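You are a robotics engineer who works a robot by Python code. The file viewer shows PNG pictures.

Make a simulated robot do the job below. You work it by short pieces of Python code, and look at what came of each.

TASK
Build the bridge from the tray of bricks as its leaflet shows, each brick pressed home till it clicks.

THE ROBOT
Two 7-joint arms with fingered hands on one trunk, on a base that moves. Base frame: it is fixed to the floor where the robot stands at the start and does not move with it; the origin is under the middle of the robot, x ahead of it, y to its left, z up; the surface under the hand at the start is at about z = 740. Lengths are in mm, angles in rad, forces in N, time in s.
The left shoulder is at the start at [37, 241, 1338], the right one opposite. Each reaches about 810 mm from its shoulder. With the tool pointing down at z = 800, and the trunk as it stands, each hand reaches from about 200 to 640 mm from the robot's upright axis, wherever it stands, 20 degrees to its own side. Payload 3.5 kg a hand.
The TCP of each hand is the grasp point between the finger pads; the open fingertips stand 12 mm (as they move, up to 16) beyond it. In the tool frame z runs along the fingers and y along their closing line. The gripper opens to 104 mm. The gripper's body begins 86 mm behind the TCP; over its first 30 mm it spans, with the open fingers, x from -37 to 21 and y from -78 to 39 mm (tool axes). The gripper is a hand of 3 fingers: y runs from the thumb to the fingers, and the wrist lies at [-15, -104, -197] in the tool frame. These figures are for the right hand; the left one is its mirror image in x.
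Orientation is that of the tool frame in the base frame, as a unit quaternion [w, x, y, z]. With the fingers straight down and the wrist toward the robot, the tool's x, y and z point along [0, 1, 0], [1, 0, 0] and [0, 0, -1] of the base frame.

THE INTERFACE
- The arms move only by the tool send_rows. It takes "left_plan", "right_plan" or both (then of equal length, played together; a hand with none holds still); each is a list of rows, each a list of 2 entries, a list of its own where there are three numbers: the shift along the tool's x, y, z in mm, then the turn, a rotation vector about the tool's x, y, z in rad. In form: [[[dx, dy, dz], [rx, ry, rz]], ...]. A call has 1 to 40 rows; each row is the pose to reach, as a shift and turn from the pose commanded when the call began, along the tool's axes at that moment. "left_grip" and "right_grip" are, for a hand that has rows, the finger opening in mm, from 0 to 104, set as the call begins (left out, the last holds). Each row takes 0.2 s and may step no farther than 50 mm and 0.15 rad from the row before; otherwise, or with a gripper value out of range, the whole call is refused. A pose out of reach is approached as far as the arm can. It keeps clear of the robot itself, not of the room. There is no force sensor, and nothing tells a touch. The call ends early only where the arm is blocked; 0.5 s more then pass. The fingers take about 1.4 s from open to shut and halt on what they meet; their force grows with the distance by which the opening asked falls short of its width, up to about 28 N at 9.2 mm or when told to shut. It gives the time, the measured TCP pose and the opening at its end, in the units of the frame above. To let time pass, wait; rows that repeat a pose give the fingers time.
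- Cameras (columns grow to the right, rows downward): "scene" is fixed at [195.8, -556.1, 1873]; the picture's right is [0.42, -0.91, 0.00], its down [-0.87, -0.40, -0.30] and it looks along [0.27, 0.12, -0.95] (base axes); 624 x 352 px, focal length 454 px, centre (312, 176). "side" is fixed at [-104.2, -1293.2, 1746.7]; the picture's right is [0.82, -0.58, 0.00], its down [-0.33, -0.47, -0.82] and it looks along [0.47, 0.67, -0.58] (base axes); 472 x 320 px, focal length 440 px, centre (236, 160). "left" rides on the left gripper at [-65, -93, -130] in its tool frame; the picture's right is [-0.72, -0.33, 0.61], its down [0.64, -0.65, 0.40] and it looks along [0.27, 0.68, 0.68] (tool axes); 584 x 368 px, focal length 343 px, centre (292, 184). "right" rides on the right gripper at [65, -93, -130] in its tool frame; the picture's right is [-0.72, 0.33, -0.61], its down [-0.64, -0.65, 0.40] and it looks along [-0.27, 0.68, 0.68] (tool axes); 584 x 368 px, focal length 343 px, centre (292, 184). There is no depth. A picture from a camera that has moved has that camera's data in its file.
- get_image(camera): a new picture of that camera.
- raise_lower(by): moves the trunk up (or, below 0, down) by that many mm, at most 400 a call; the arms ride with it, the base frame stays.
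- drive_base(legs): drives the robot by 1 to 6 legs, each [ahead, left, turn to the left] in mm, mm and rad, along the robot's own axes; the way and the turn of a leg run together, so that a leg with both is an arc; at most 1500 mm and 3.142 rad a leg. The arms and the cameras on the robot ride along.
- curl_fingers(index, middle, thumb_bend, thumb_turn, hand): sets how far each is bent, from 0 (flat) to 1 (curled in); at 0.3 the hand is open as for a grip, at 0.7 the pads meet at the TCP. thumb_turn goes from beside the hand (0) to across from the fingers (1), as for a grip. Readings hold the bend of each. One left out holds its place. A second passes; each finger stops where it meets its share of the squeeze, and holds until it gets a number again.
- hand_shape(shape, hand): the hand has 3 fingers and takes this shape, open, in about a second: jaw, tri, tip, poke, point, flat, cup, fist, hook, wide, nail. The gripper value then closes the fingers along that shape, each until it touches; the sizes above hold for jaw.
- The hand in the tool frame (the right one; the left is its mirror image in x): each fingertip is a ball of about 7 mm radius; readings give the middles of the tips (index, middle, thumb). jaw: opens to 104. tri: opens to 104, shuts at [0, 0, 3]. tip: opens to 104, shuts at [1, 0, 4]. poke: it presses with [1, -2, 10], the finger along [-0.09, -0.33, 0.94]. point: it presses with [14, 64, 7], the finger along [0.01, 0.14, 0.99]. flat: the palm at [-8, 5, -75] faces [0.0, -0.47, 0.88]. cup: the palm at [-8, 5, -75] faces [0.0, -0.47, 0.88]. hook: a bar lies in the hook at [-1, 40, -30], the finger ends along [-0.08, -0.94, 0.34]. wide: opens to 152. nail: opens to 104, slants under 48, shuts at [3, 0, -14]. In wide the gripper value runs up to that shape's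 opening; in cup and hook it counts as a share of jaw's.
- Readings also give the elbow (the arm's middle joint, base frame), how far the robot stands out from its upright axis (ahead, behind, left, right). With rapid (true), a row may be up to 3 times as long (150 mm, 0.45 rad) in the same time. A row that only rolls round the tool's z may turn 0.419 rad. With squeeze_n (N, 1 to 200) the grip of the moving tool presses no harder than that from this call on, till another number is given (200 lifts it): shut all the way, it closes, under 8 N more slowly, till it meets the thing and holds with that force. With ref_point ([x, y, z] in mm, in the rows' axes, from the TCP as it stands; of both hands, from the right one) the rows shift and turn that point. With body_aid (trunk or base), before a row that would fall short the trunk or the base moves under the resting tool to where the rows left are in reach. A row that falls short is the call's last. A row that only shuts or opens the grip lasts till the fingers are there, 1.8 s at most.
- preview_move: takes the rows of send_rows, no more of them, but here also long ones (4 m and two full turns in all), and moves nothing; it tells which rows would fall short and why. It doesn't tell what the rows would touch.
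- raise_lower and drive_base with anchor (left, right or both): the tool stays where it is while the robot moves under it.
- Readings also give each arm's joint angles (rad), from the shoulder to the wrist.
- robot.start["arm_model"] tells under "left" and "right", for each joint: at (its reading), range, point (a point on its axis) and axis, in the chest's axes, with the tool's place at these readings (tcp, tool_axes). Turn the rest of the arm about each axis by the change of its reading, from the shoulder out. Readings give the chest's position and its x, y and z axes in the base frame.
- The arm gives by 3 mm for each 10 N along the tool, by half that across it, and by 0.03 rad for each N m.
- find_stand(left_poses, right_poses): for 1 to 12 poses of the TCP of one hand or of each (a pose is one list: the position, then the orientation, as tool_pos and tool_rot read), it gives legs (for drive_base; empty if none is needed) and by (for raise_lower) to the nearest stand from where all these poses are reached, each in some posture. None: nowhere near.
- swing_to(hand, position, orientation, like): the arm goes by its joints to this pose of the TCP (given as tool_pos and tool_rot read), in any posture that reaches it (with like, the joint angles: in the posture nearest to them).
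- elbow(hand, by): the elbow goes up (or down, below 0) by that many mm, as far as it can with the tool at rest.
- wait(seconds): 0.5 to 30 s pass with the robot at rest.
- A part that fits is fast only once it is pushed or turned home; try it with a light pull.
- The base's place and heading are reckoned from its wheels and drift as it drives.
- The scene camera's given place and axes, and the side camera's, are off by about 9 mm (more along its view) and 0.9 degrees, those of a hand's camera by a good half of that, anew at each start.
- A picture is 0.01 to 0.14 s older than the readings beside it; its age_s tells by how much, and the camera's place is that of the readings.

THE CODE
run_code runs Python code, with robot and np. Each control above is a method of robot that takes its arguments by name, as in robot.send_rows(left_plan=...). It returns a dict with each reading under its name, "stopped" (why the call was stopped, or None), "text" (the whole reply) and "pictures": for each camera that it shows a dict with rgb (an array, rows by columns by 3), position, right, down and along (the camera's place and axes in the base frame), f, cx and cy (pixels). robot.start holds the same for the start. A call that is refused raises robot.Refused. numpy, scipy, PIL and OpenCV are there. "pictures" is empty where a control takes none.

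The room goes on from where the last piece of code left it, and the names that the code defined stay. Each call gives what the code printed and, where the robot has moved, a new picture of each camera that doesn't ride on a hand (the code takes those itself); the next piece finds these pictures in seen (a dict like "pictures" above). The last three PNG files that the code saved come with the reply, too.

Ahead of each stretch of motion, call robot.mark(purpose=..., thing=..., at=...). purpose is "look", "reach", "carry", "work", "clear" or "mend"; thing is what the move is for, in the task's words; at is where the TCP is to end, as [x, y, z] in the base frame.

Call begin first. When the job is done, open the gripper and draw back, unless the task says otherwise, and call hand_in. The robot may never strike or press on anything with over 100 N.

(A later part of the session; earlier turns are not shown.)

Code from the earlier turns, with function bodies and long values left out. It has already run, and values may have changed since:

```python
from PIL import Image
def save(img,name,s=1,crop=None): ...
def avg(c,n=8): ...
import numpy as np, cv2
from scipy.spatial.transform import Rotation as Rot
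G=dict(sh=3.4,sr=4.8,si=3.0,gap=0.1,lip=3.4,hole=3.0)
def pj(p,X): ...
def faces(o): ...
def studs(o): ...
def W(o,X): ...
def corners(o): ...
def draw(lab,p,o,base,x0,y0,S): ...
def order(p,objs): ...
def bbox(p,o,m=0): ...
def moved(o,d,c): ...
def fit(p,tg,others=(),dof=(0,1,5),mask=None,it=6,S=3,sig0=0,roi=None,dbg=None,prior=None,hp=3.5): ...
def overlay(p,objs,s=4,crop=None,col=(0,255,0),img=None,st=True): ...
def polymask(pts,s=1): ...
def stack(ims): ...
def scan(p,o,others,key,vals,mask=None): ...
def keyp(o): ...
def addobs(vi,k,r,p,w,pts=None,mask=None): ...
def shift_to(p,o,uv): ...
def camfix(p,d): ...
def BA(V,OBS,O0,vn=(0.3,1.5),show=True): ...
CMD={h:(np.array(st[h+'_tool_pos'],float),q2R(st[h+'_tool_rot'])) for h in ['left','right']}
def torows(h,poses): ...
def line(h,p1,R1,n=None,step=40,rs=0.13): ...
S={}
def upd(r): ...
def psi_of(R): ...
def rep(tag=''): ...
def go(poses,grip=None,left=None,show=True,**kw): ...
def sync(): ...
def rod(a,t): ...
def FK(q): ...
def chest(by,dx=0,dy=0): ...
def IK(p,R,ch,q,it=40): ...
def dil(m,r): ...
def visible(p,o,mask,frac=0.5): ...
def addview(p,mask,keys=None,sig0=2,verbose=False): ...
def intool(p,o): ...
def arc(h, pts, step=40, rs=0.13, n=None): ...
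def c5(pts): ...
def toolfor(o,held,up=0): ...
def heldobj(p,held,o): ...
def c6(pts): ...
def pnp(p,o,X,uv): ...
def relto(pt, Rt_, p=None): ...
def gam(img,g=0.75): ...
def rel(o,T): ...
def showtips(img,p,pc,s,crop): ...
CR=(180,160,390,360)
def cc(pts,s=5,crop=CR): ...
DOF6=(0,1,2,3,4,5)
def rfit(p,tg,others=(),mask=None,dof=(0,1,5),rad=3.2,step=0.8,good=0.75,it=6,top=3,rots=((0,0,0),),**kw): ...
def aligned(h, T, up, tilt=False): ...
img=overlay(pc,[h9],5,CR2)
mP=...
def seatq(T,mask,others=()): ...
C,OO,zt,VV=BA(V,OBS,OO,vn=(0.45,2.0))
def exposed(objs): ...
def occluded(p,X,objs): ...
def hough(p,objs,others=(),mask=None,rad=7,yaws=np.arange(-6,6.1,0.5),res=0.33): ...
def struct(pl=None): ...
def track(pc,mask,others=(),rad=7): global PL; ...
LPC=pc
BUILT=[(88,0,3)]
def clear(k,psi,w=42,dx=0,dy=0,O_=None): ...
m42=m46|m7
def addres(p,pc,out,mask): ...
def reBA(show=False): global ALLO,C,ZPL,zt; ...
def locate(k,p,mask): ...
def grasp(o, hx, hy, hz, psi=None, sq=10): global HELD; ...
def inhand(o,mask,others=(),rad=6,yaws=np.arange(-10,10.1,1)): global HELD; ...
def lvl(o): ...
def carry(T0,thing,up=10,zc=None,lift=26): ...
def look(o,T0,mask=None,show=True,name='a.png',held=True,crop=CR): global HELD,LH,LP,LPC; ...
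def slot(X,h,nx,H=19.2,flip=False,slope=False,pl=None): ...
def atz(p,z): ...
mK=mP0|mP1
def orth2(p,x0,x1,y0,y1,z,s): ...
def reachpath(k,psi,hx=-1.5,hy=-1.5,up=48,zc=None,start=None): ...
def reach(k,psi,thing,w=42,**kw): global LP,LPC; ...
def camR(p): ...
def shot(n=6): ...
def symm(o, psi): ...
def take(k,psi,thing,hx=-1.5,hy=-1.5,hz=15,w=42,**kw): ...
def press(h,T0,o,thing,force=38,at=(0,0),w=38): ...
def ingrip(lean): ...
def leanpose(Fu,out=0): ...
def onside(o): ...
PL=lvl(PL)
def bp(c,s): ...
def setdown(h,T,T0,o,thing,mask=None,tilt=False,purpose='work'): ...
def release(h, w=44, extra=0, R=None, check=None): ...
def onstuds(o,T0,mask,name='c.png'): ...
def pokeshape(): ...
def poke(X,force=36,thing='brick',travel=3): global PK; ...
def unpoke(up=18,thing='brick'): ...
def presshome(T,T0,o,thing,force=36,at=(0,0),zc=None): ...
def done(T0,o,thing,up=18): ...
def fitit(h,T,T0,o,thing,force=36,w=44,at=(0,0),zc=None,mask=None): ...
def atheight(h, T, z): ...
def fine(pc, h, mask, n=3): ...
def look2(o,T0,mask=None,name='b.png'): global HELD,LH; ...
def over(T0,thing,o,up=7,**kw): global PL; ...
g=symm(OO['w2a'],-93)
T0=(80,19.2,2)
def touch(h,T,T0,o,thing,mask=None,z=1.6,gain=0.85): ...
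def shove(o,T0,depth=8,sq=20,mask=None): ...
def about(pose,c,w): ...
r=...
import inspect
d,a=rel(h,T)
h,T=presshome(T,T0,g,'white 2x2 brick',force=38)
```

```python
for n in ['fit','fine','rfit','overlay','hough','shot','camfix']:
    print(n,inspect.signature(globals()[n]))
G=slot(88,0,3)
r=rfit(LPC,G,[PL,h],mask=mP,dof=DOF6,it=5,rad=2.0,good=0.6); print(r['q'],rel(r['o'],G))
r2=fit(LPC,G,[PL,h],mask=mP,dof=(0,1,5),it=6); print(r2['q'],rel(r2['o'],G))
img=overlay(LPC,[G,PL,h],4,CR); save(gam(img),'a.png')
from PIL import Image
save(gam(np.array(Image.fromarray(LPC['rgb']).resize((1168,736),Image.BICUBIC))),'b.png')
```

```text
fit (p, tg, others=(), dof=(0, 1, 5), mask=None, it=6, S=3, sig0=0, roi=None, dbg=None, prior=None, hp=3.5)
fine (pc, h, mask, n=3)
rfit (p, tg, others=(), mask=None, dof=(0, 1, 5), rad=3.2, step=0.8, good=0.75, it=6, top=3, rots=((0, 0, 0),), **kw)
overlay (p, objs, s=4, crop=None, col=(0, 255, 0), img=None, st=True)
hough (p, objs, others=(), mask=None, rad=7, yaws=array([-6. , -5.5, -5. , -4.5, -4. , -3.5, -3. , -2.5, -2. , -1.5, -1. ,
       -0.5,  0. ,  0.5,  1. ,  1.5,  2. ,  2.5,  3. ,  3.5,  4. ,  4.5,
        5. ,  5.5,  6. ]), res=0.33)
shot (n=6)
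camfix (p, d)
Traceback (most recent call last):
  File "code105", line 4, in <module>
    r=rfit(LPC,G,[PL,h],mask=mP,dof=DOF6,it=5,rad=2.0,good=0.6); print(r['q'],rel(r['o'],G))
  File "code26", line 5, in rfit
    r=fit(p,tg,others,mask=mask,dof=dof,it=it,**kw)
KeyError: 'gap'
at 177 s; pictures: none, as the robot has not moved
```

```python
import gc, linecache, dis, types
print([ (type(x),x) for x in gc.get_objects() if isinstance(x,dict) and 'gap' in x and len(x)<30][:5])
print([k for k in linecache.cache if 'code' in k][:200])
def allcode(c):
    yield c
    for k in c.co_consts:
        if isinstance(k,types.CodeType): yield from allcode(k)
for n,f in list(globals().items()):
    if isinstance(f,types.FunctionType) and f.__code__.co_filename.startswith('code'):
        for c in allcode(f.__code__):
            ins=list(dis.get_instructions(c))
            ks=[ins[i+1].argval for i in range(len(ins)-1) if ins[i].opname=='LOAD_GLOBAL' and ins[i].argval=='G']
            if ks: print(n,f.__code__.co_filename,ks)
```

```text
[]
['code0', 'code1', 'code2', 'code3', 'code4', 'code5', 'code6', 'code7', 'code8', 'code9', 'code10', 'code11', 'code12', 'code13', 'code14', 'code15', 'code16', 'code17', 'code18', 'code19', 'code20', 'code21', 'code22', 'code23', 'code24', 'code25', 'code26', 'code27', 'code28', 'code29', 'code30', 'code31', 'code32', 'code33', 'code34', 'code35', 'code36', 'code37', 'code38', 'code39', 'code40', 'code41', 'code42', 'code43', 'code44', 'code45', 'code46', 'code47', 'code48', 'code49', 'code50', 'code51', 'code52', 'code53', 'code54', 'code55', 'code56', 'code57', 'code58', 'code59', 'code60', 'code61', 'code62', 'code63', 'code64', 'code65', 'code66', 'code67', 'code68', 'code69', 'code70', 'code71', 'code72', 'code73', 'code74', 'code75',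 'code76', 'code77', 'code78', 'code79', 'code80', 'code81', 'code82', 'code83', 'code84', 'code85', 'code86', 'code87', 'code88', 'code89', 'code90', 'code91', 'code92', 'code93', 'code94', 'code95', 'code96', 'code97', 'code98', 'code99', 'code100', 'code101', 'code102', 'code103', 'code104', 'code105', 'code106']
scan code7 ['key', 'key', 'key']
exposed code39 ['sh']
at 177 s; pictures: none, as the robot has not moved
```

```python
import re
SRC={int(k[4:]):''.join(linecache.cache[k][2]) for k in linecache.cache if re.fullmatch(r'code\d+',k)}
for i,s in SRC.items():
    if i>=104: continue
    for l in s.splitlines():
        if re.search(r"(^|[\s;,(])G\s*(=|\[|\.update)",l): print(i,l[:260])
```

```text
6 G=dict(sh=3.4,sr=4.8,si=3.0,gap=0.1,lip=3.4,hole=3.0)
6     else: prof=[(-a,0),(a,0),(a,G['lip']),(0,H),(-a,H)]
6     up=np.array([0,0,G['sh']])
6         ih=I(s+CIR*G['si']+up); il=I(s+CIR*G['si']+up-[0,0,G['hole']])
6     uv=pj(p,W(o,np.vstack([corners(o),studs(o)+[0,0,G['sh']]]))); return np.r_[uv.min(0)-m,uv.max(0)+m]
6             for q in studs(o): cv2.polylines(img,[I(q+CIR*G['sr']+[0,0,G['sh']])],True,col,1,cv2.LINE_AA,4)
7         else: old=G[key]; G[key]=v
7         if key!='H': G[key]=old
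8 G.update(sh=4.5,sr=4.5,si=2.9,hole=4.0)
15 G.update(sh=4.2,sr=4.65,si=2.9,hole=3.5,gap=0.15); SIG['right']=1.05
at 177 s; pictures: none, as the robot has not moved
```

```python
G=dict(sh=4.2,sr=4.65,si=2.9,gap=0.15,lip=3.4,hole=3.5)
for i,s in SRC.items():
    if i<104 and "'lip'" in s and i>6: print(i,[l[:200] for l in s.splitlines() if "'lip'" in l])
Gy=slot(88,0,3)
r=rfit(LPC,Gy,[PL,h],mask=mP,dof=DOF6,it=5,rad=2.0,good=0.6); print(r['q'],rel(r['o'],Gy))
r2=fit(LPC,Gy,[PL,h],mask=mP,dof=(0,1,5),it=6); print(r2['q'],rel(r2['o'],Gy))
img=overlay(LPC,[Gy,PL,h],4,CR); save(gam(img),'a.png')
from PIL import Image as PImage
save(gam(np.array(PImage.fromarray(np.clip(LPC['rgb'],0,255).astype(np.uint8)).resize((1168,736),PImage.BICUBIC))),'b.png')
```

```text
0.6983007099125966 (array([-0.35, -0.54, -0.61]), array([ 0.35,  0.55, -0.67]))
0.6926746963011419 (array([ 0.01, -0.32, -0.  ]), array([-0.  ,  0.  , -0.48]))
at 177 s; pictures: a.png, b.png
```

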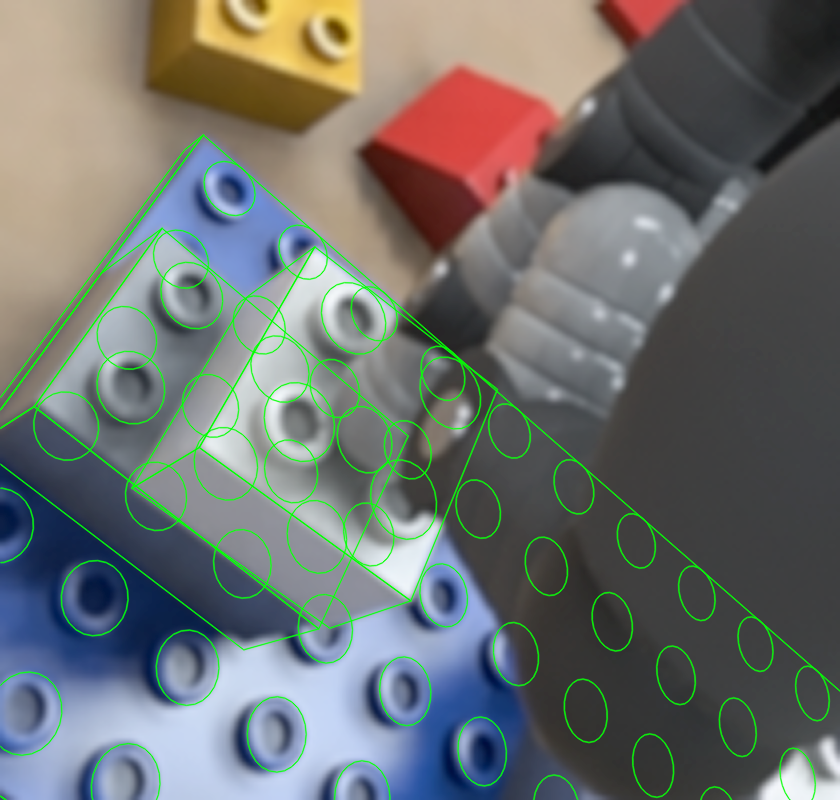

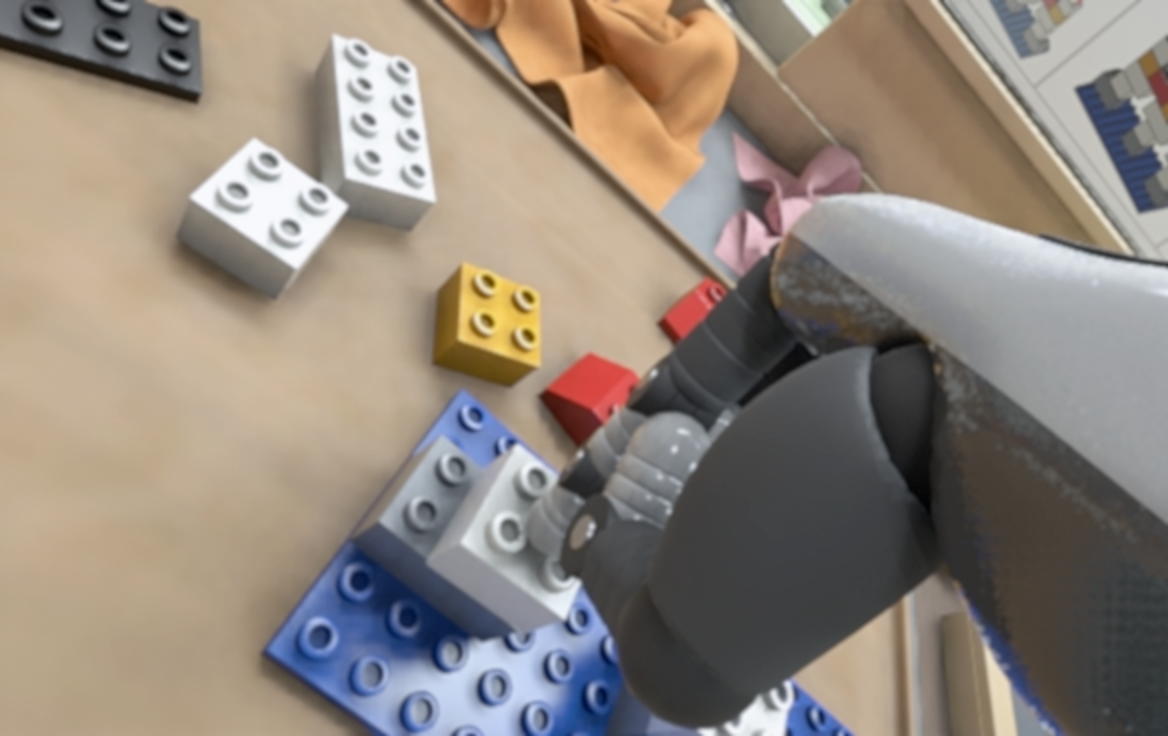

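```python
def nudge(vs,o,T0,thing,name='a.png'):
    p0,R0=CMD['right']; robot.mark(purpose='work',thing=thing,at=(p0+R0@np.array(vs[-1],float)).tolist())
    go([(p0+R0@np.array(v,float),R0) for v in vs]); print('force about',round((S['p'][2]-CMD['right'][0][2])/0.3))
    h,T=look(o,T0,mask=mP,held=False,name=name); seatq(T,mP,struct()[1:]); b=intool(LP,h)[0]; print('brick in tool',b.round(1),'finger off centre',(np.array(S['right_fingertips'][0])-b)[:2].round(1))
    return h,T
h,T=nudge([(-1.2,1.2,-4),(-2.8,2.6,-7)],g,T0,'white 2x2 brick')
```

```text
t 178.1 stop None p [ 381.5 -349.4  804. ] err [ 0.4  5.3 10.3] rot err(mrad) [ 3.5 -7.5  8.5] psi -14.79 w 0.0 tips [[3.7, -4.8, 1.7], [-9.3, -2.8, -47.0], [6.7, -3.8, -40.4]]
force about 34
plate hough 0.42 (np.float64(0.3), np.float64(1.0), -0.5, 17) q 0.62 [ 353.1 -422.4  747.3] 72.33 [ 0.005 -0.004  1.   ]
q 0.81 rel (array([1.1 , 1.74, 3.89]), array([-0.26,  0.74,  1.34]))
as seated q 0.646 shift only 0.741 [0.86 1.19 2.52]
brick in tool [ 3.7 -6.  26.8] finger off centre [0.  1.2]
at 178 s; pictures: scene, side, a.png
```

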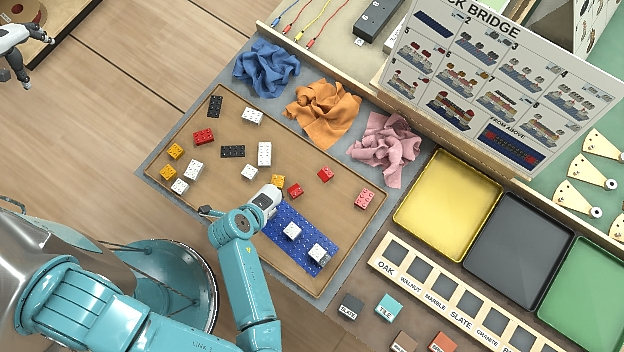

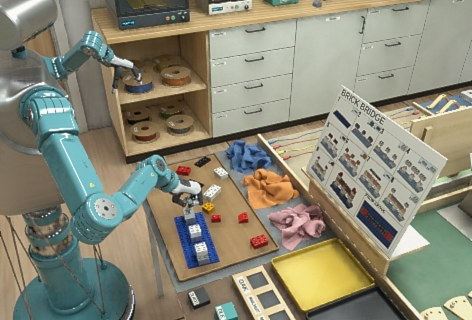

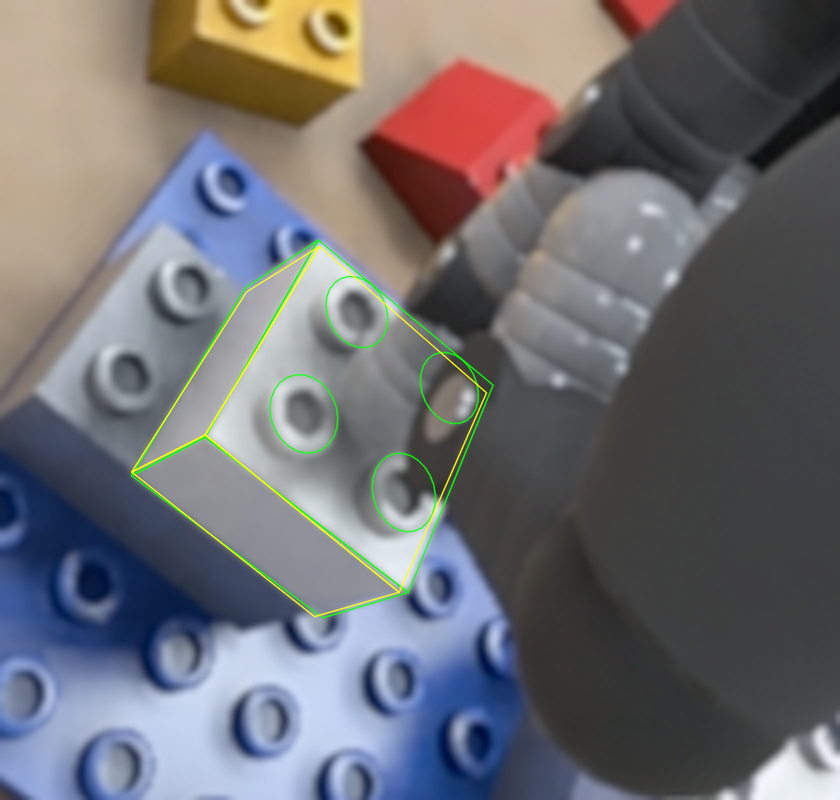

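```python
h,T=nudge([(0.2,1,-2),(0.4,2.2,-4)],g,T0,'white 2x2 brick'); print(S['p']-CMD['right'][0])
```

```text
t 179.0 stop None p [ 384.1 -351.6  805.6] err [0.7 3.3 7.9] rot err(mrad) [  3.9 -14.6  10.1] psi -14.7 w 0.0 tips [[-0.4, 13.9, 5.5], [-9.3, -2.8, -47.0], [6.7, -3.8, -40.4]]
force about 26
plate hough 0.34 (np.float64(0.7), np.float64(-1.0), -0.5, 19) q 0.56 [ 353.8 -423.2  747.6] 72.22 [ 0.003 -0.005  1.   ]
q 0.21 rel (array([ 0.79, -1.99, -0.38]), array([-0.11, -4.84, -1.7 ]))
as seated q 0.149 shift only 0.198 [-0.03 -2.13 -1.03]
brick in tool [ 2.5 -6.2 32.8] finger off centre [-2.9 20.1]
[1.73197924 3.89488353 8.26525981]
at 179 s; pictures: scene, side, a.png
```

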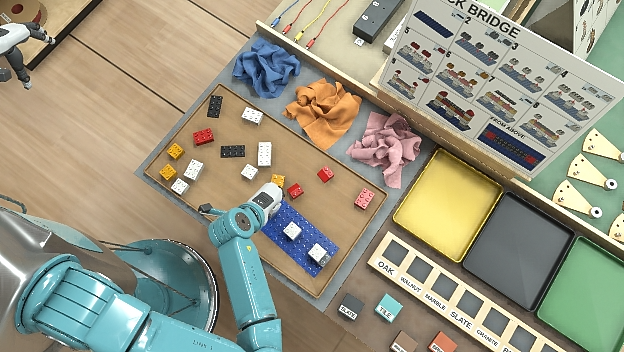

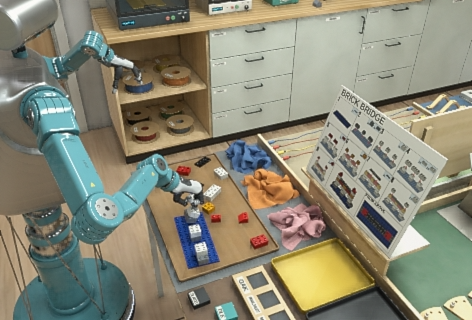

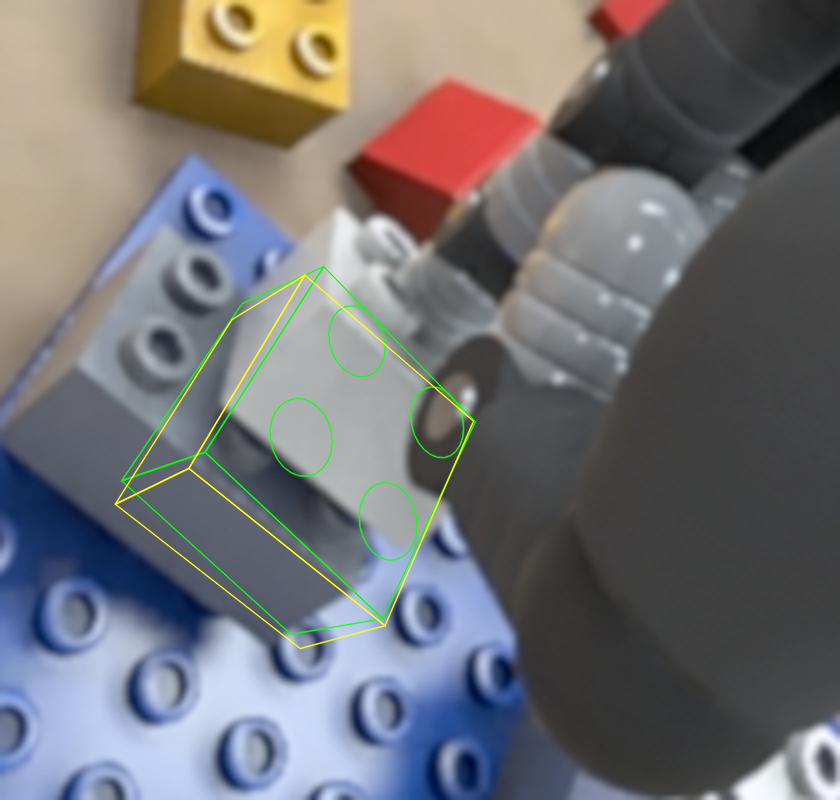

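```python
p=shot(); pc=camfix(p,C['right'])
save(gam(overlay(pc,[],6,(160,170,330,350))),'a.png')
q=avg('side',4); save(q['rgb'],'b.png',12,(160,185,230,265))
q=avg('scene',4); save(q['rgb'],'c.png',10,(240,170,340,270))
print(S['p'],S['right_fingertips'])
```

```text
[ 385.10419111 -350.97736406  805.95579587] [[-0.4, 13.9, 5.5], [-9.3, -2.8, -47.0], [6.7, -3.8, -40.4]]
at 179 s; pictures: a.png, b.png, c.png
```

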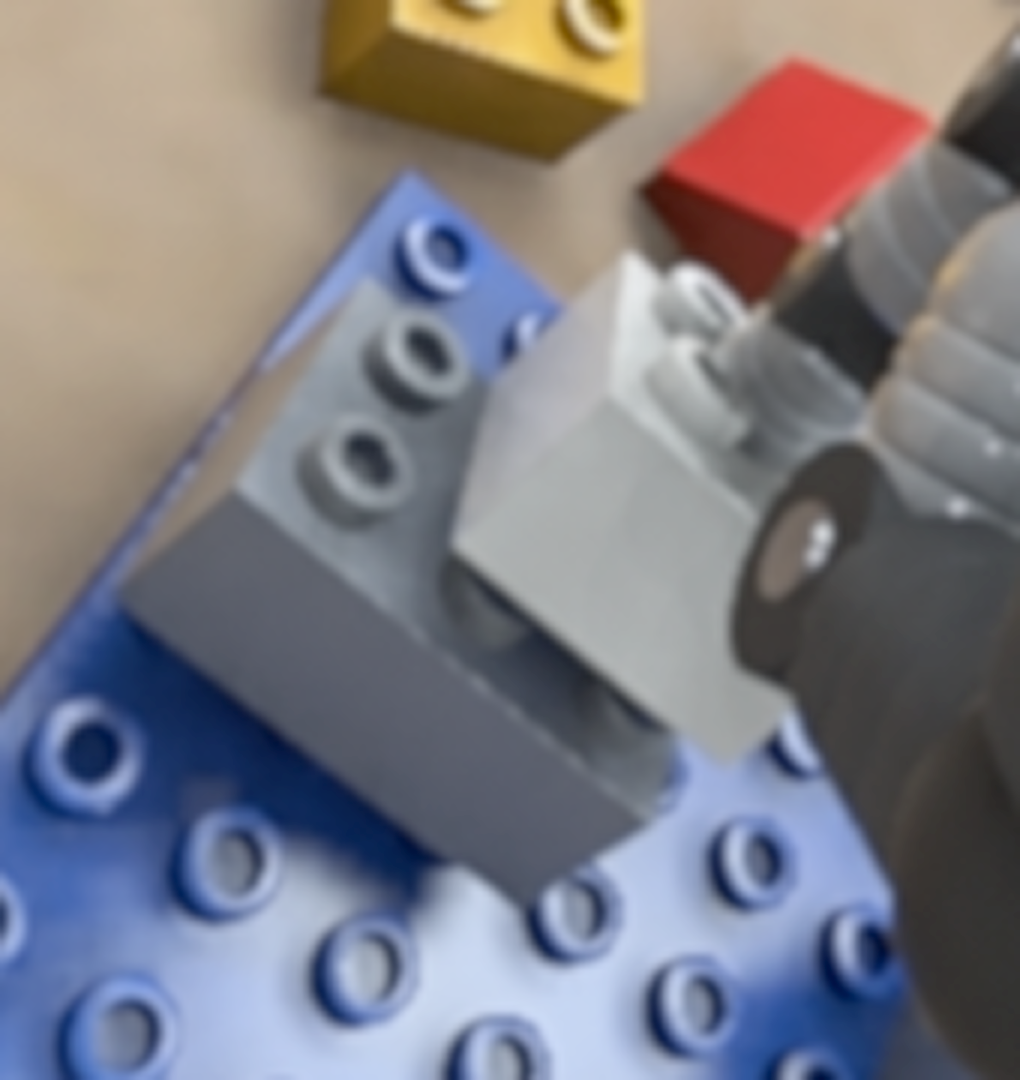

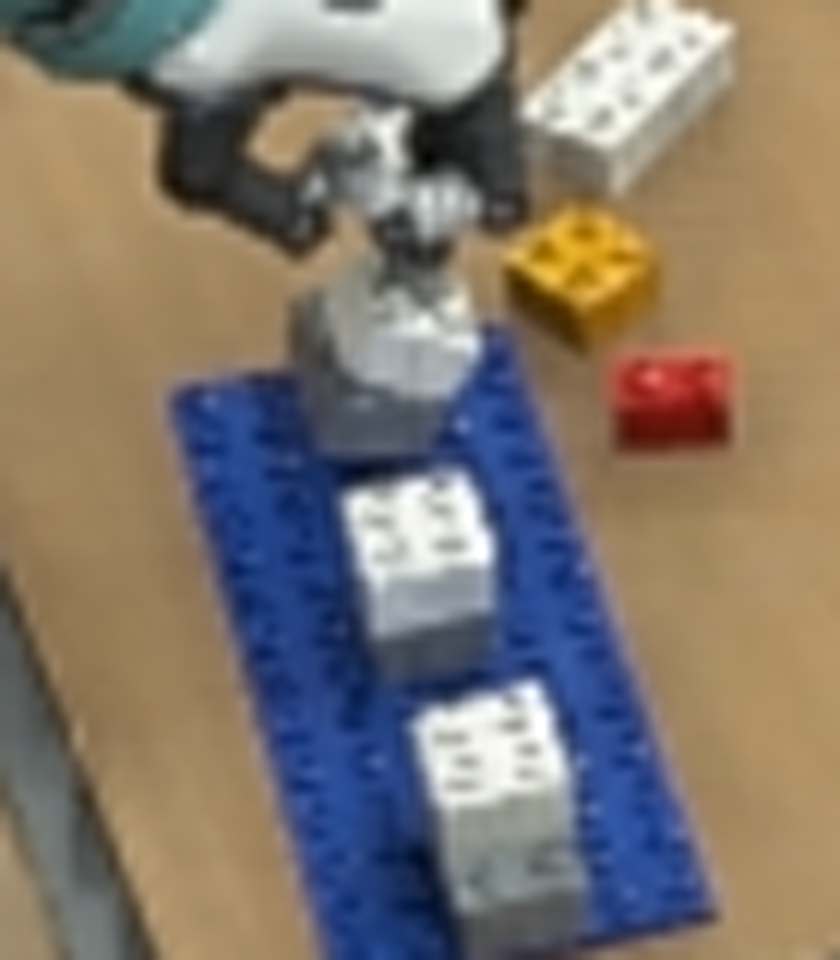

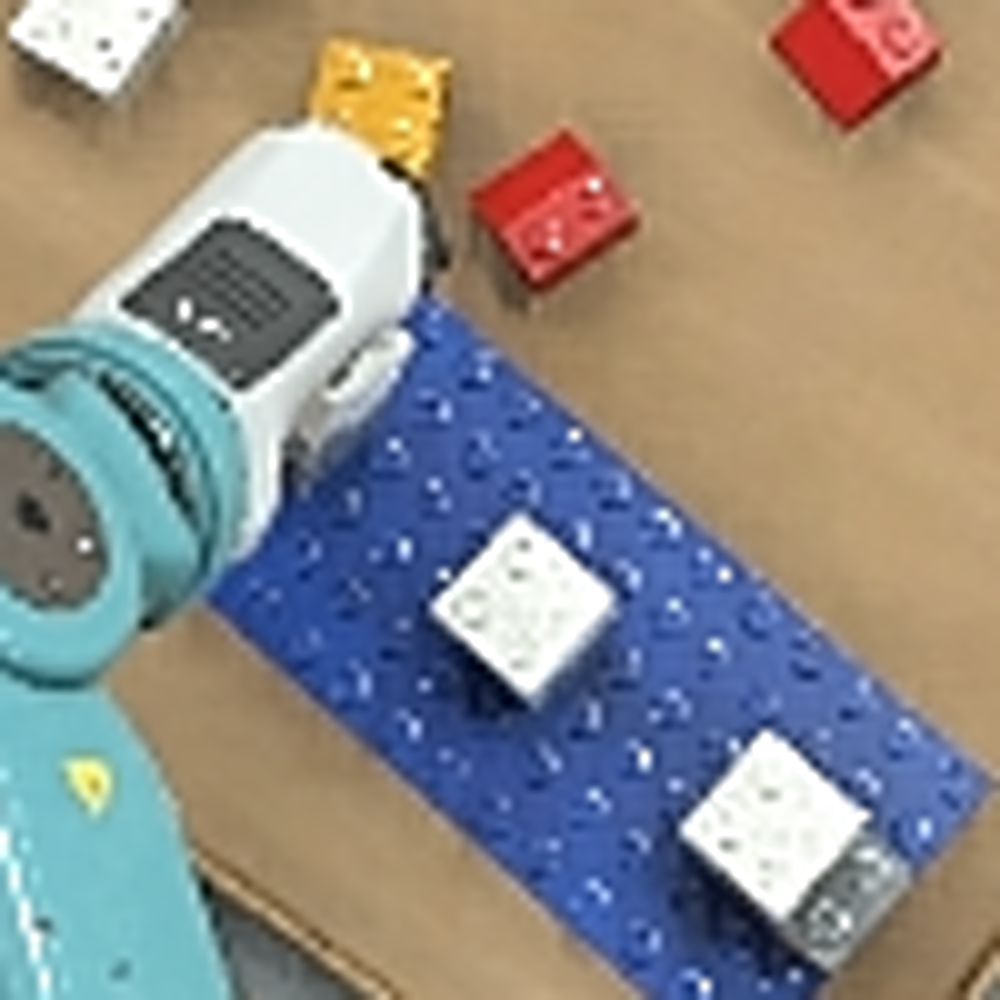

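```python
b=15.85; a3=23.85
BUILT0=list(BUILT); BUILT=[s for s in BUILT if s!=(88,0,3)]
Gy=slot(88,0,3); T=slot(*T0)
Xg=np.array([[a3,b,19.2],[a3,b,0],[-a3,b,0],[-a3,b,19.2],[a3,-b,19.2],[16,8,23.4],[16,-8,23.4]]); ug=np.array([(236,492),(122,597),(530,912),(640,820),(370,278),(368,455),(428,350)])/6+[160,170]
Xw=np.array([[b,b,0],[b,b,19.2],[b,-b,19.2],[-b,b,0],[b,-b,0],[8,-8,23.4]]); uw=np.array([(452,548),(608,398),(630,252),(725,770),(485,385),(708,295)])/6+[160,170]
fg=pnp(pc,Gy,Xg,ug); fw=pnp(pc,T,Xw,uw); print(rel(fg,Gy),rel(fw,T))
track(pc,mP,[fg,fw]); Gy=slot(88,0,3); T=slot(*T0)
for i in range(2):
    r=fit(pc,fg,struct()+[fw],mask=mP,dof=DOF6,it=8); fg=r['o']; print('grey',r['q'],rel(fg,Gy))
    r=fit(pc,fw,struct()+[fg],mask=mP,dof=DOF6,it=8); fw=r['o']; print('white',r['q'],rel(fw,T))
P_=lambda X:(PL['R'].T@(np.atleast_2d(X)-W(PL,[0,0,6.4])).T).T.round(1)
print('grey',P_(W(fg,corners(fg)))); print('white',P_(W(fw,corners(fw))))
print('white in grey frame',rel(fw,dict(fg,t=W(fg,[-8,0,19.2]))))
tipw=S['p']+S['R']@np.array(S['right_fingertips'][0]); print('tip',P_(tipw),'in white',(fw['R'].T@(tipw-fw['t'])).round(1))
save(gam(overlay(pc,[fg,fw],6,(160,170,330,350))),'a.png')
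```

```text
pnp rms 0.8334456630242311
pnp rms 0.6793061138688569
(array([-2.06, -3.63,  0.64]), array([15.36,  2.51, -1.3 ])) (array([-0.51, -9.06,  6.22]), array([32.92,  0.29,  0.7 ]))
plate hough 0.42 (np.float64(0.0), np.float64(0.0), -0.5, 17) q 0.61 [ 353.7 -423.2  747.7] 72.22 [ 0.002 -0.004  1.   ]
grey 0.6139998104986253 (array([ 0.02, -1.23,  3.34]), array([16.27, -0.68, -0.9 ]))
white 0.8519651003344613 (array([-0.63, -9.1 ,  6.58]), array([32.24,  0.43, -0.18]))
grey 0.6231970030455798 (array([ 0.08, -0.97,  3.61]), array([16.43, -0.66, -1.1 ]))
white 0.8508816593227014 (array([-0.63, -9.13,  6.55]), array([32.18,  0.42, -0.14]))
grey [[ 64.  -15.7  -1.1]
 [ 63.7 -21.1  17.3]
 [ 64.5  14.7   7.9]
 [ 64.2   9.3  26.3]
 [111.6 -16.7  -0.7]
 [111.4 -22.1  17.7]
 [112.2  13.7   8.3]
 [111.9   8.3  26.7]]
white [[ 63.5 -22.5  17.4]
 [ 63.6 -32.8  33.7]
 [ 63.6   4.3  34.3]
 [ 63.7  -5.9  50.6]
 [ 95.1 -22.6  17.2]
 [ 95.3 -32.8  33.4]
 [ 95.3   4.3  34.1]
 [ 95.4  -5.9  50.3]]
white in grey frame (array([-0.35, -1.72,  4.46]), array([15.74,  1.34,  0.68]))
tip [[ 78.8 -22.   46.3]] in white [-0.7  0.  24.2]
at 179 s; pictures: a.png
```

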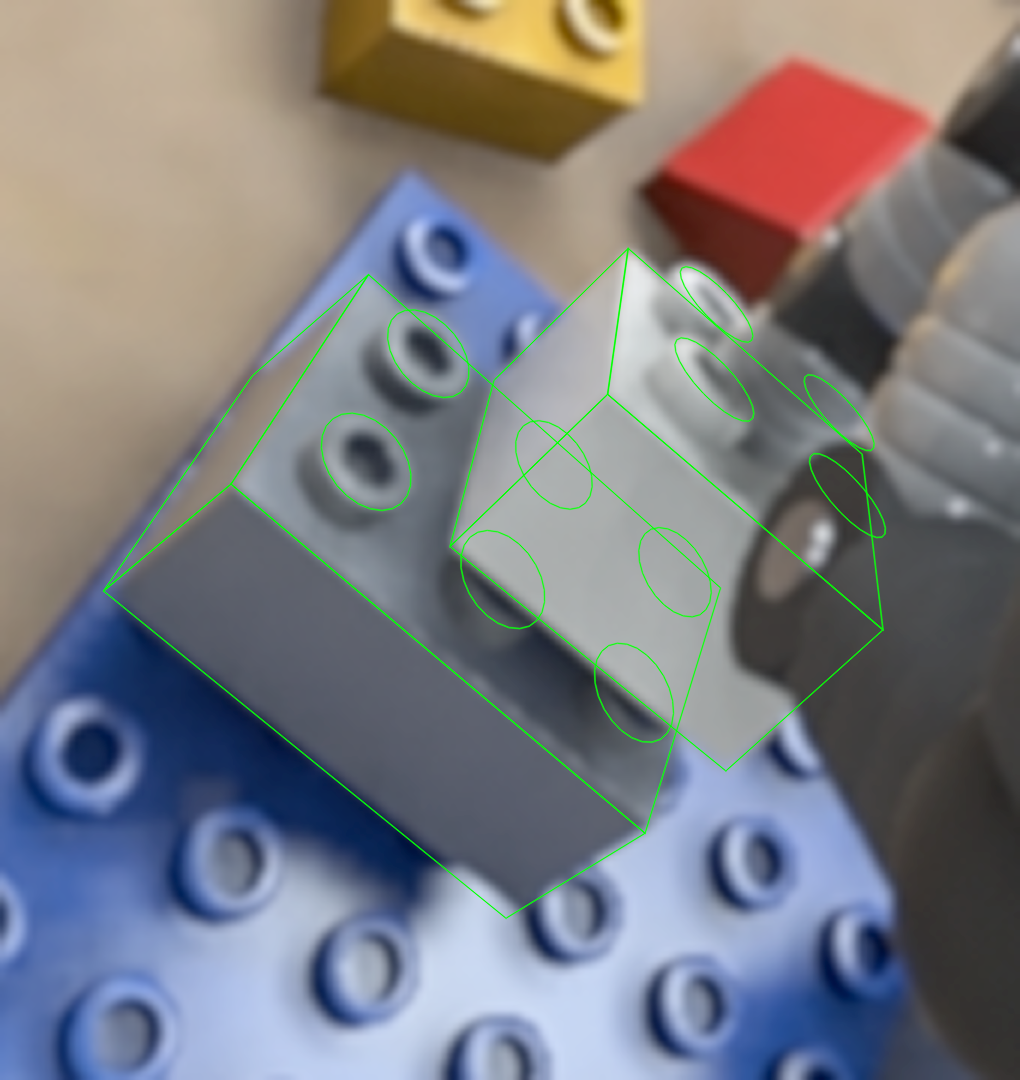

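```python
def look_two(fg,fw,name='a.png'):
    global LP,LPC
    p=shot(); pc=camfix(p,C['right']); LP,LPC=p,pc
    save(gam(overlay(pc,[],6,(160,170,330,350))),name)
    tipw=S['p']+S['R']@np.array(S['right_fingertips'][0]); print('tip',P_(tipw),'err tool',(S['R'].T@(S['p']-CMD['right'][0])).round(1))
p0,R0=CMD['right']
robot.mark(purpose='mend',thing='white 2x2 brick',at=(p0+R0@[2.5,-6,0]).tolist())
go([(p0+R0@np.array(v,float),R0) for v in [(1,-2,0),(2,-4,0),(2.5,-6,0)]])
look_two(fg,fw)
```

```text
t 180.1 stop None p [ 382.  -350.8  805.4] err [3.8 0.1 7.7] rot err(mrad) [ -4.9 -16.3   5.7] psi -14.95 w 0.0 tips [[0.6, 6.1, 4.6], [-9.3, -2.8, -47.0], [6.7, -3.8, -40.4]]
tip [[78.5 -9.1 46. ]] err tool [ 1.2  1.7 -7.1]
at 180 s; pictures: scene, side, a.png
```

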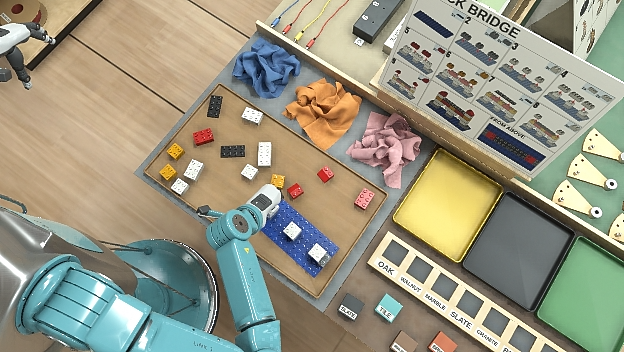

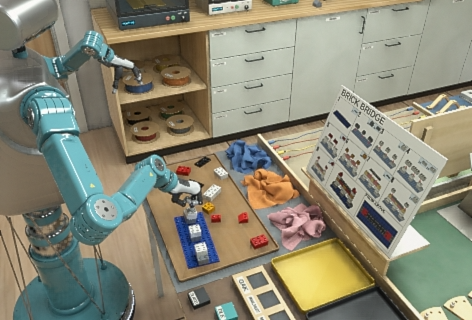

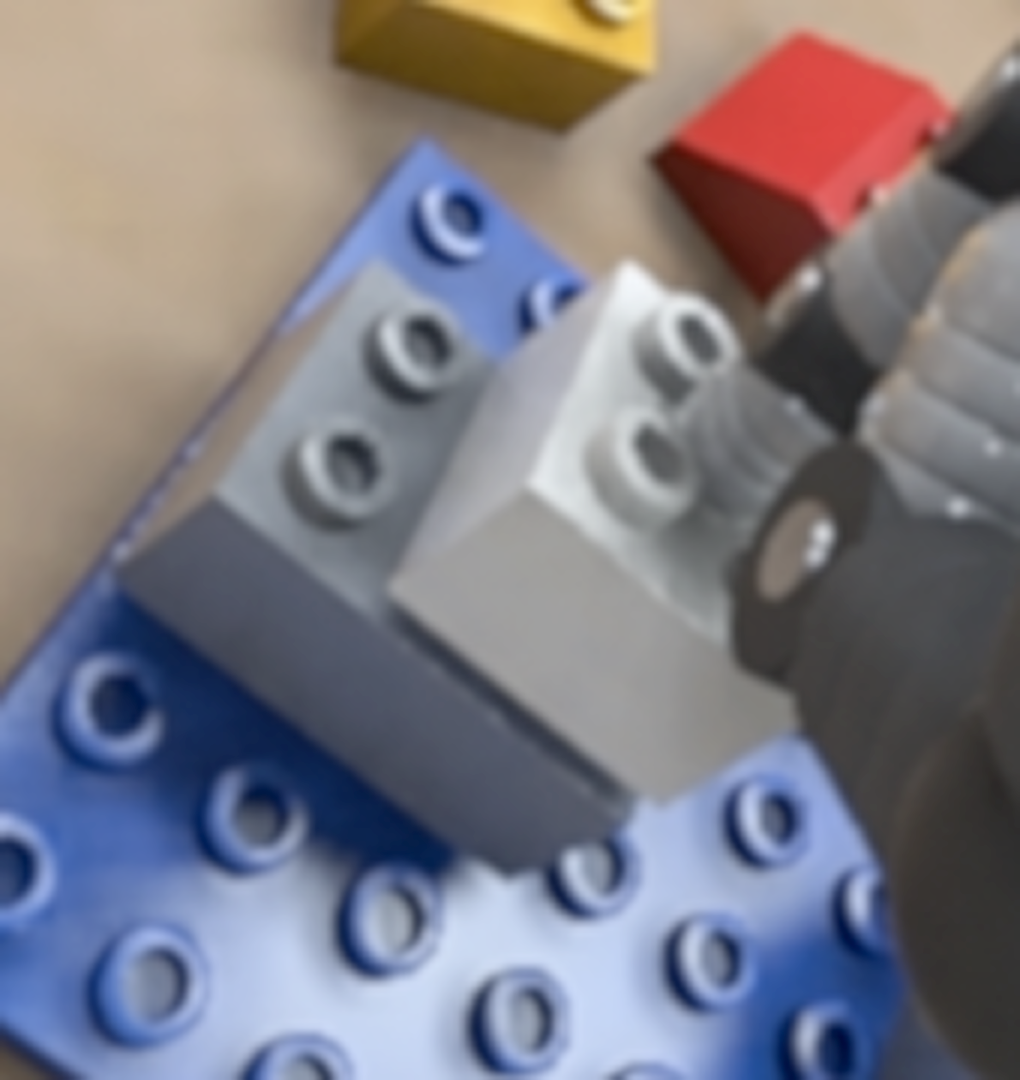

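```python
def hinge(o,deg):
    Rh=o['R']@Rot.from_euler('x',deg,degrees=True).as_matrix(); e=W(o,[0,-15.85,0]); return dict(o,R=Rh,t=e-Rh@[0,-15.85,0])
def fit_two(ag,aw,mask=mP):
    Gy=slot(88,0,3); fg=hinge(Gy,ag); fw=hinge(dict(slot(*T0),R=fg['R'],t=W(fg,[-8,0,19.2])),aw)
    track(LPC,mask,[fg,fw]); Gy=slot(88,0,3); fg=hinge(Gy,ag); fw=hinge(dict(slot(*T0),R=fg['R'],t=W(fg,[-8,0,19.2])),aw)
    for i in range(2):
        r=fit(LPC,fg,struct()+[fw],mask=mask,dof=DOF6,it=8); fg=r['o']
        r2=fit(LPC,fw,struct()+[fg],mask=mask,dof=DOF6,it=8); fw=r2['o']
    print('grey',round(r['q'],2),rel(fg,Gy)); print('white',round(r2['q'],2),rel(fw,slot(*T0)),'on grey',rel(fw,dict(fg,t=W(fg,[-8,0,19.2]))))
    tipw=S['p']+S['R']@np.array(S['right_fingertips'][0]); print('tip in white',(fw['R'].T@(tipw-fw['t'])).round(1))
    save(gam(overlay(LPC,[fg,fw],6,(160,170,330,350))),'b.png'); return fg,fw
fg,fw=fit_two(8,8)
```

```text
plate hough 0.43 (np.float64(-0.7), np.float64(0.0), -0.5, 15) q 0.62 [ 352.7 -423.   748. ] 72.07 [ 0.003 -0.003  1.   ]
grey 0.68 (array([-0.25, -1.06,  0.14]), array([ 7.16, -0.35, -1.04]))
white 0.86 (array([-0.58, -3.74,  2.78]), array([14.44,  0.32, -0.  ])) on grey (array([-0.16, -0.09,  2.87]), array([7.27, 0.8 , 0.96]))
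tip in white [-0.8 -0.  24.5]
at 180 s; pictures: b.png
```

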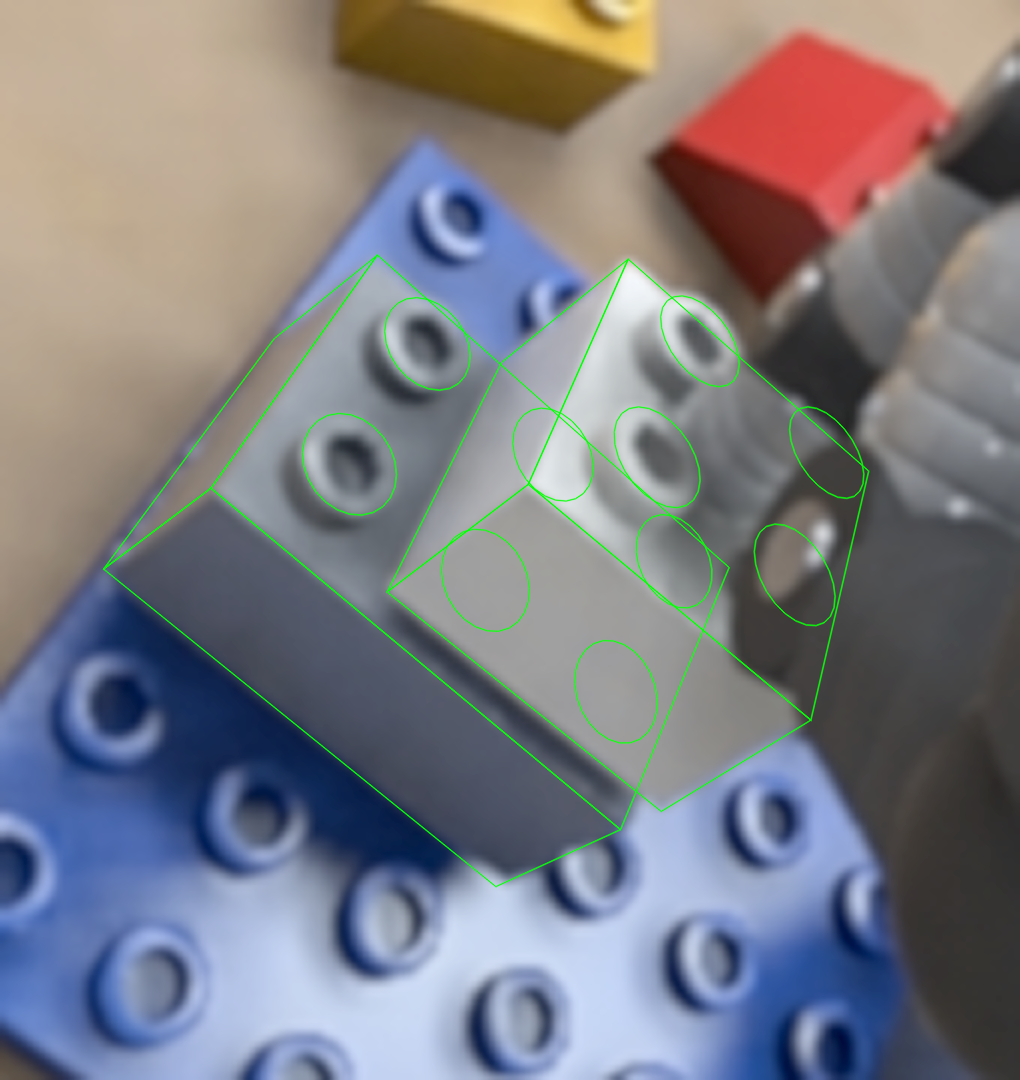

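```python
p0,R0=CMD['right']
robot.mark(purpose='mend',thing='white 2x2 brick',at=(p0+R0@[0.3,-2,5]).tolist())
go([(p0+R0@np.array(v,float),R0) for v in [(0.2,-1.5,2.5),(0.3,-2,5.5)]])
look_two(fg,fw)
tipw=S['p']+S['R']@np.array(S['right_fingertips'][0]); a0=max(0,-P_(tipw)[0,1]*0.85)
fg,fw=fit_two(a0,a0)
```

```text
t 181.0 stop None p [ 378.4 -350.9  800.9] err [ 2.  -0.8  8.7] rot err(mrad) [ -5.2 -19.1   1.3] psi -15.21 w 0.0 tips [[2.0, -2.0, 2.0], [-9.3, -2.8, -47.0], [6.7, -3.8, -40.4]]
tip [[80.  -1.3 44.8]] err tool [ 1.1  3.3 -9.3]
plate hough 0.39 (np.float64(0.7), np.float64(0.7), 0.0, 17) q 0.61 [ 353.6 -422.5  747.3] 72.17 [ 0.003 -0.004  1.   ]
grey 0.73 (array([-0.35, -1.52, -1.77]), array([-1.08,  0.08, -0.18]))
white 0.84 (array([-0.51, -0.74, -0.77]), array([-0.42,  0.85,  0.04])) on grey (array([-0.19,  0.37,  1.  ]), array([0.66, 0.77, 0.23]))
tip in white [-0.7 -0.3 27.2]
at 181 s; pictures: scene, side, a.png, b.png
```

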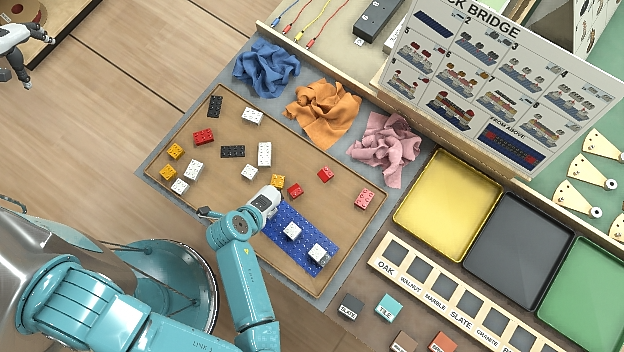

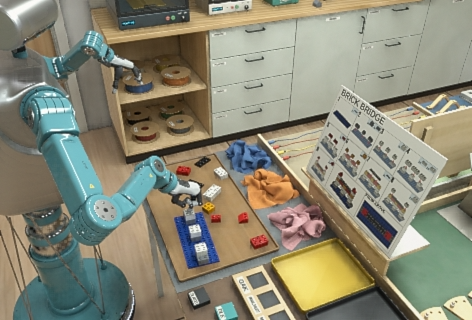

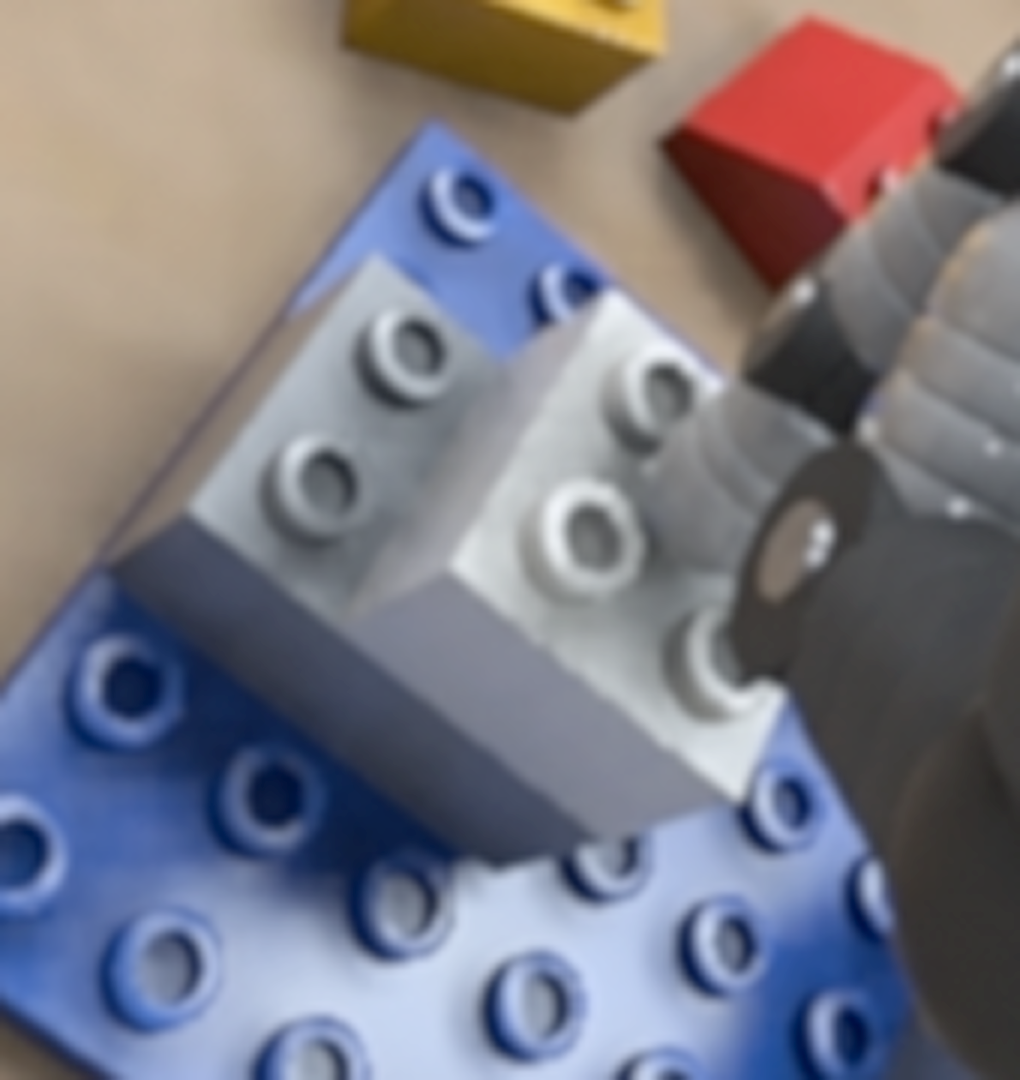

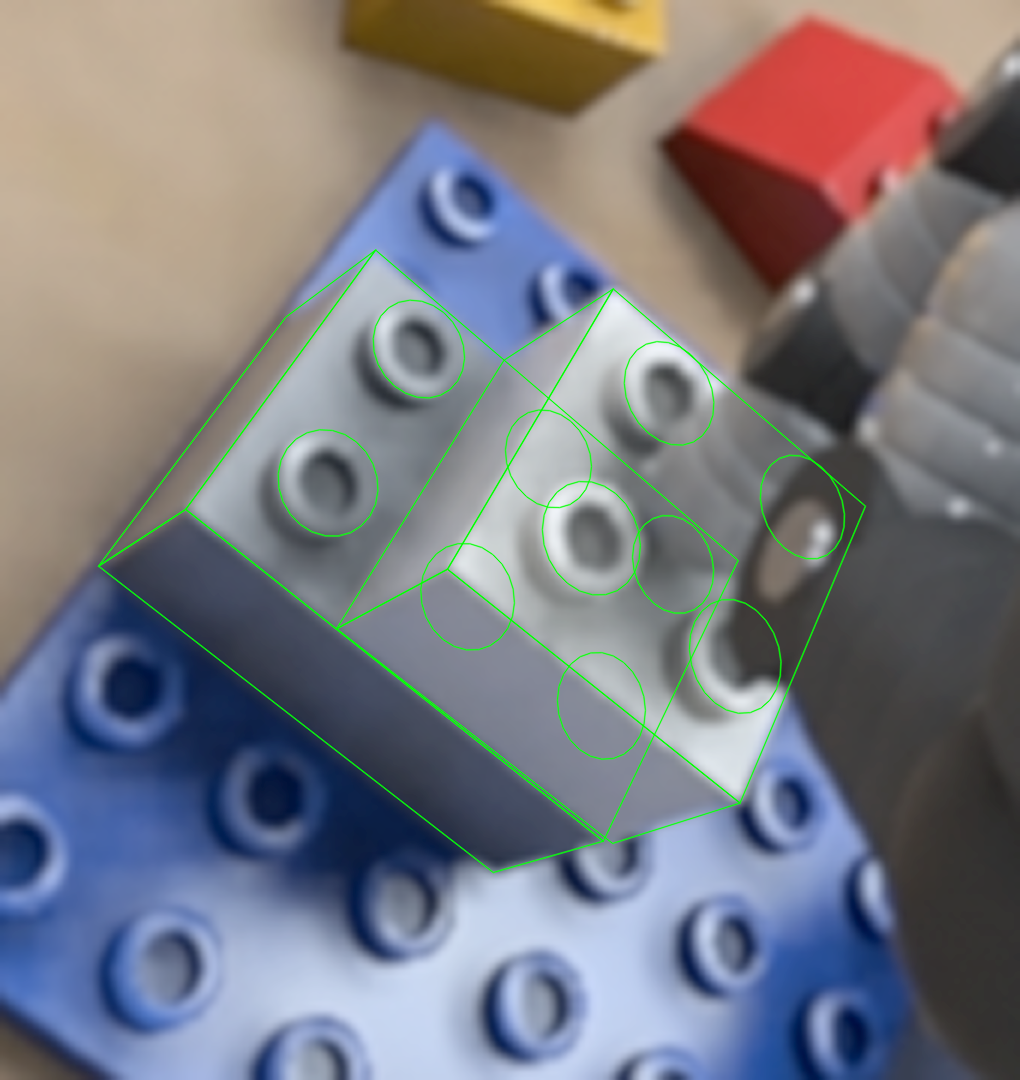

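```python
BUILT=list(BUILT0)
h,T=nudge([(-0.3,1.5,2.5),(-0.6,3,5.5)],g,T0,'white 2x2 brick'); print('err tool',(S['R'].T@(S['p']-CMD['right'][0])).round(1))
```

```text
t 181.9 stop None p [ 385.4 -351.5  798.9] err [ 6.3 -0.1 12.2] rot err(mrad) [ -4.  -20.7   2.9] psi -15.12 w 0.0 tips [[4.2, -8.7, -1.0], [-9.3, -2.8, -47.0], [6.7, -3.8, -40.4]]
force about 41
plate hough 0.4 (np.float64(-2.3), np.float64(0.0), 0.0, 19) q 0.62 [ 351.9 -423.1  746.5] 72.45 [ 0.003 -0.008  1.   ]
q 0.8 rel (array([-0.27, -0.43, -0.5 ]), array([0.07, 0.64, 0.02]))
as seated q 0.761 shift only 0.792 [ 0.25 -0.05  0.18]
brick in tool [ 2.8 -7.9 25.7] finger off centre [ 1.4 -0.8]
err tool [  0.5   3.7 -10.9]
at 182 s; pictures: scene, side, a.png
```

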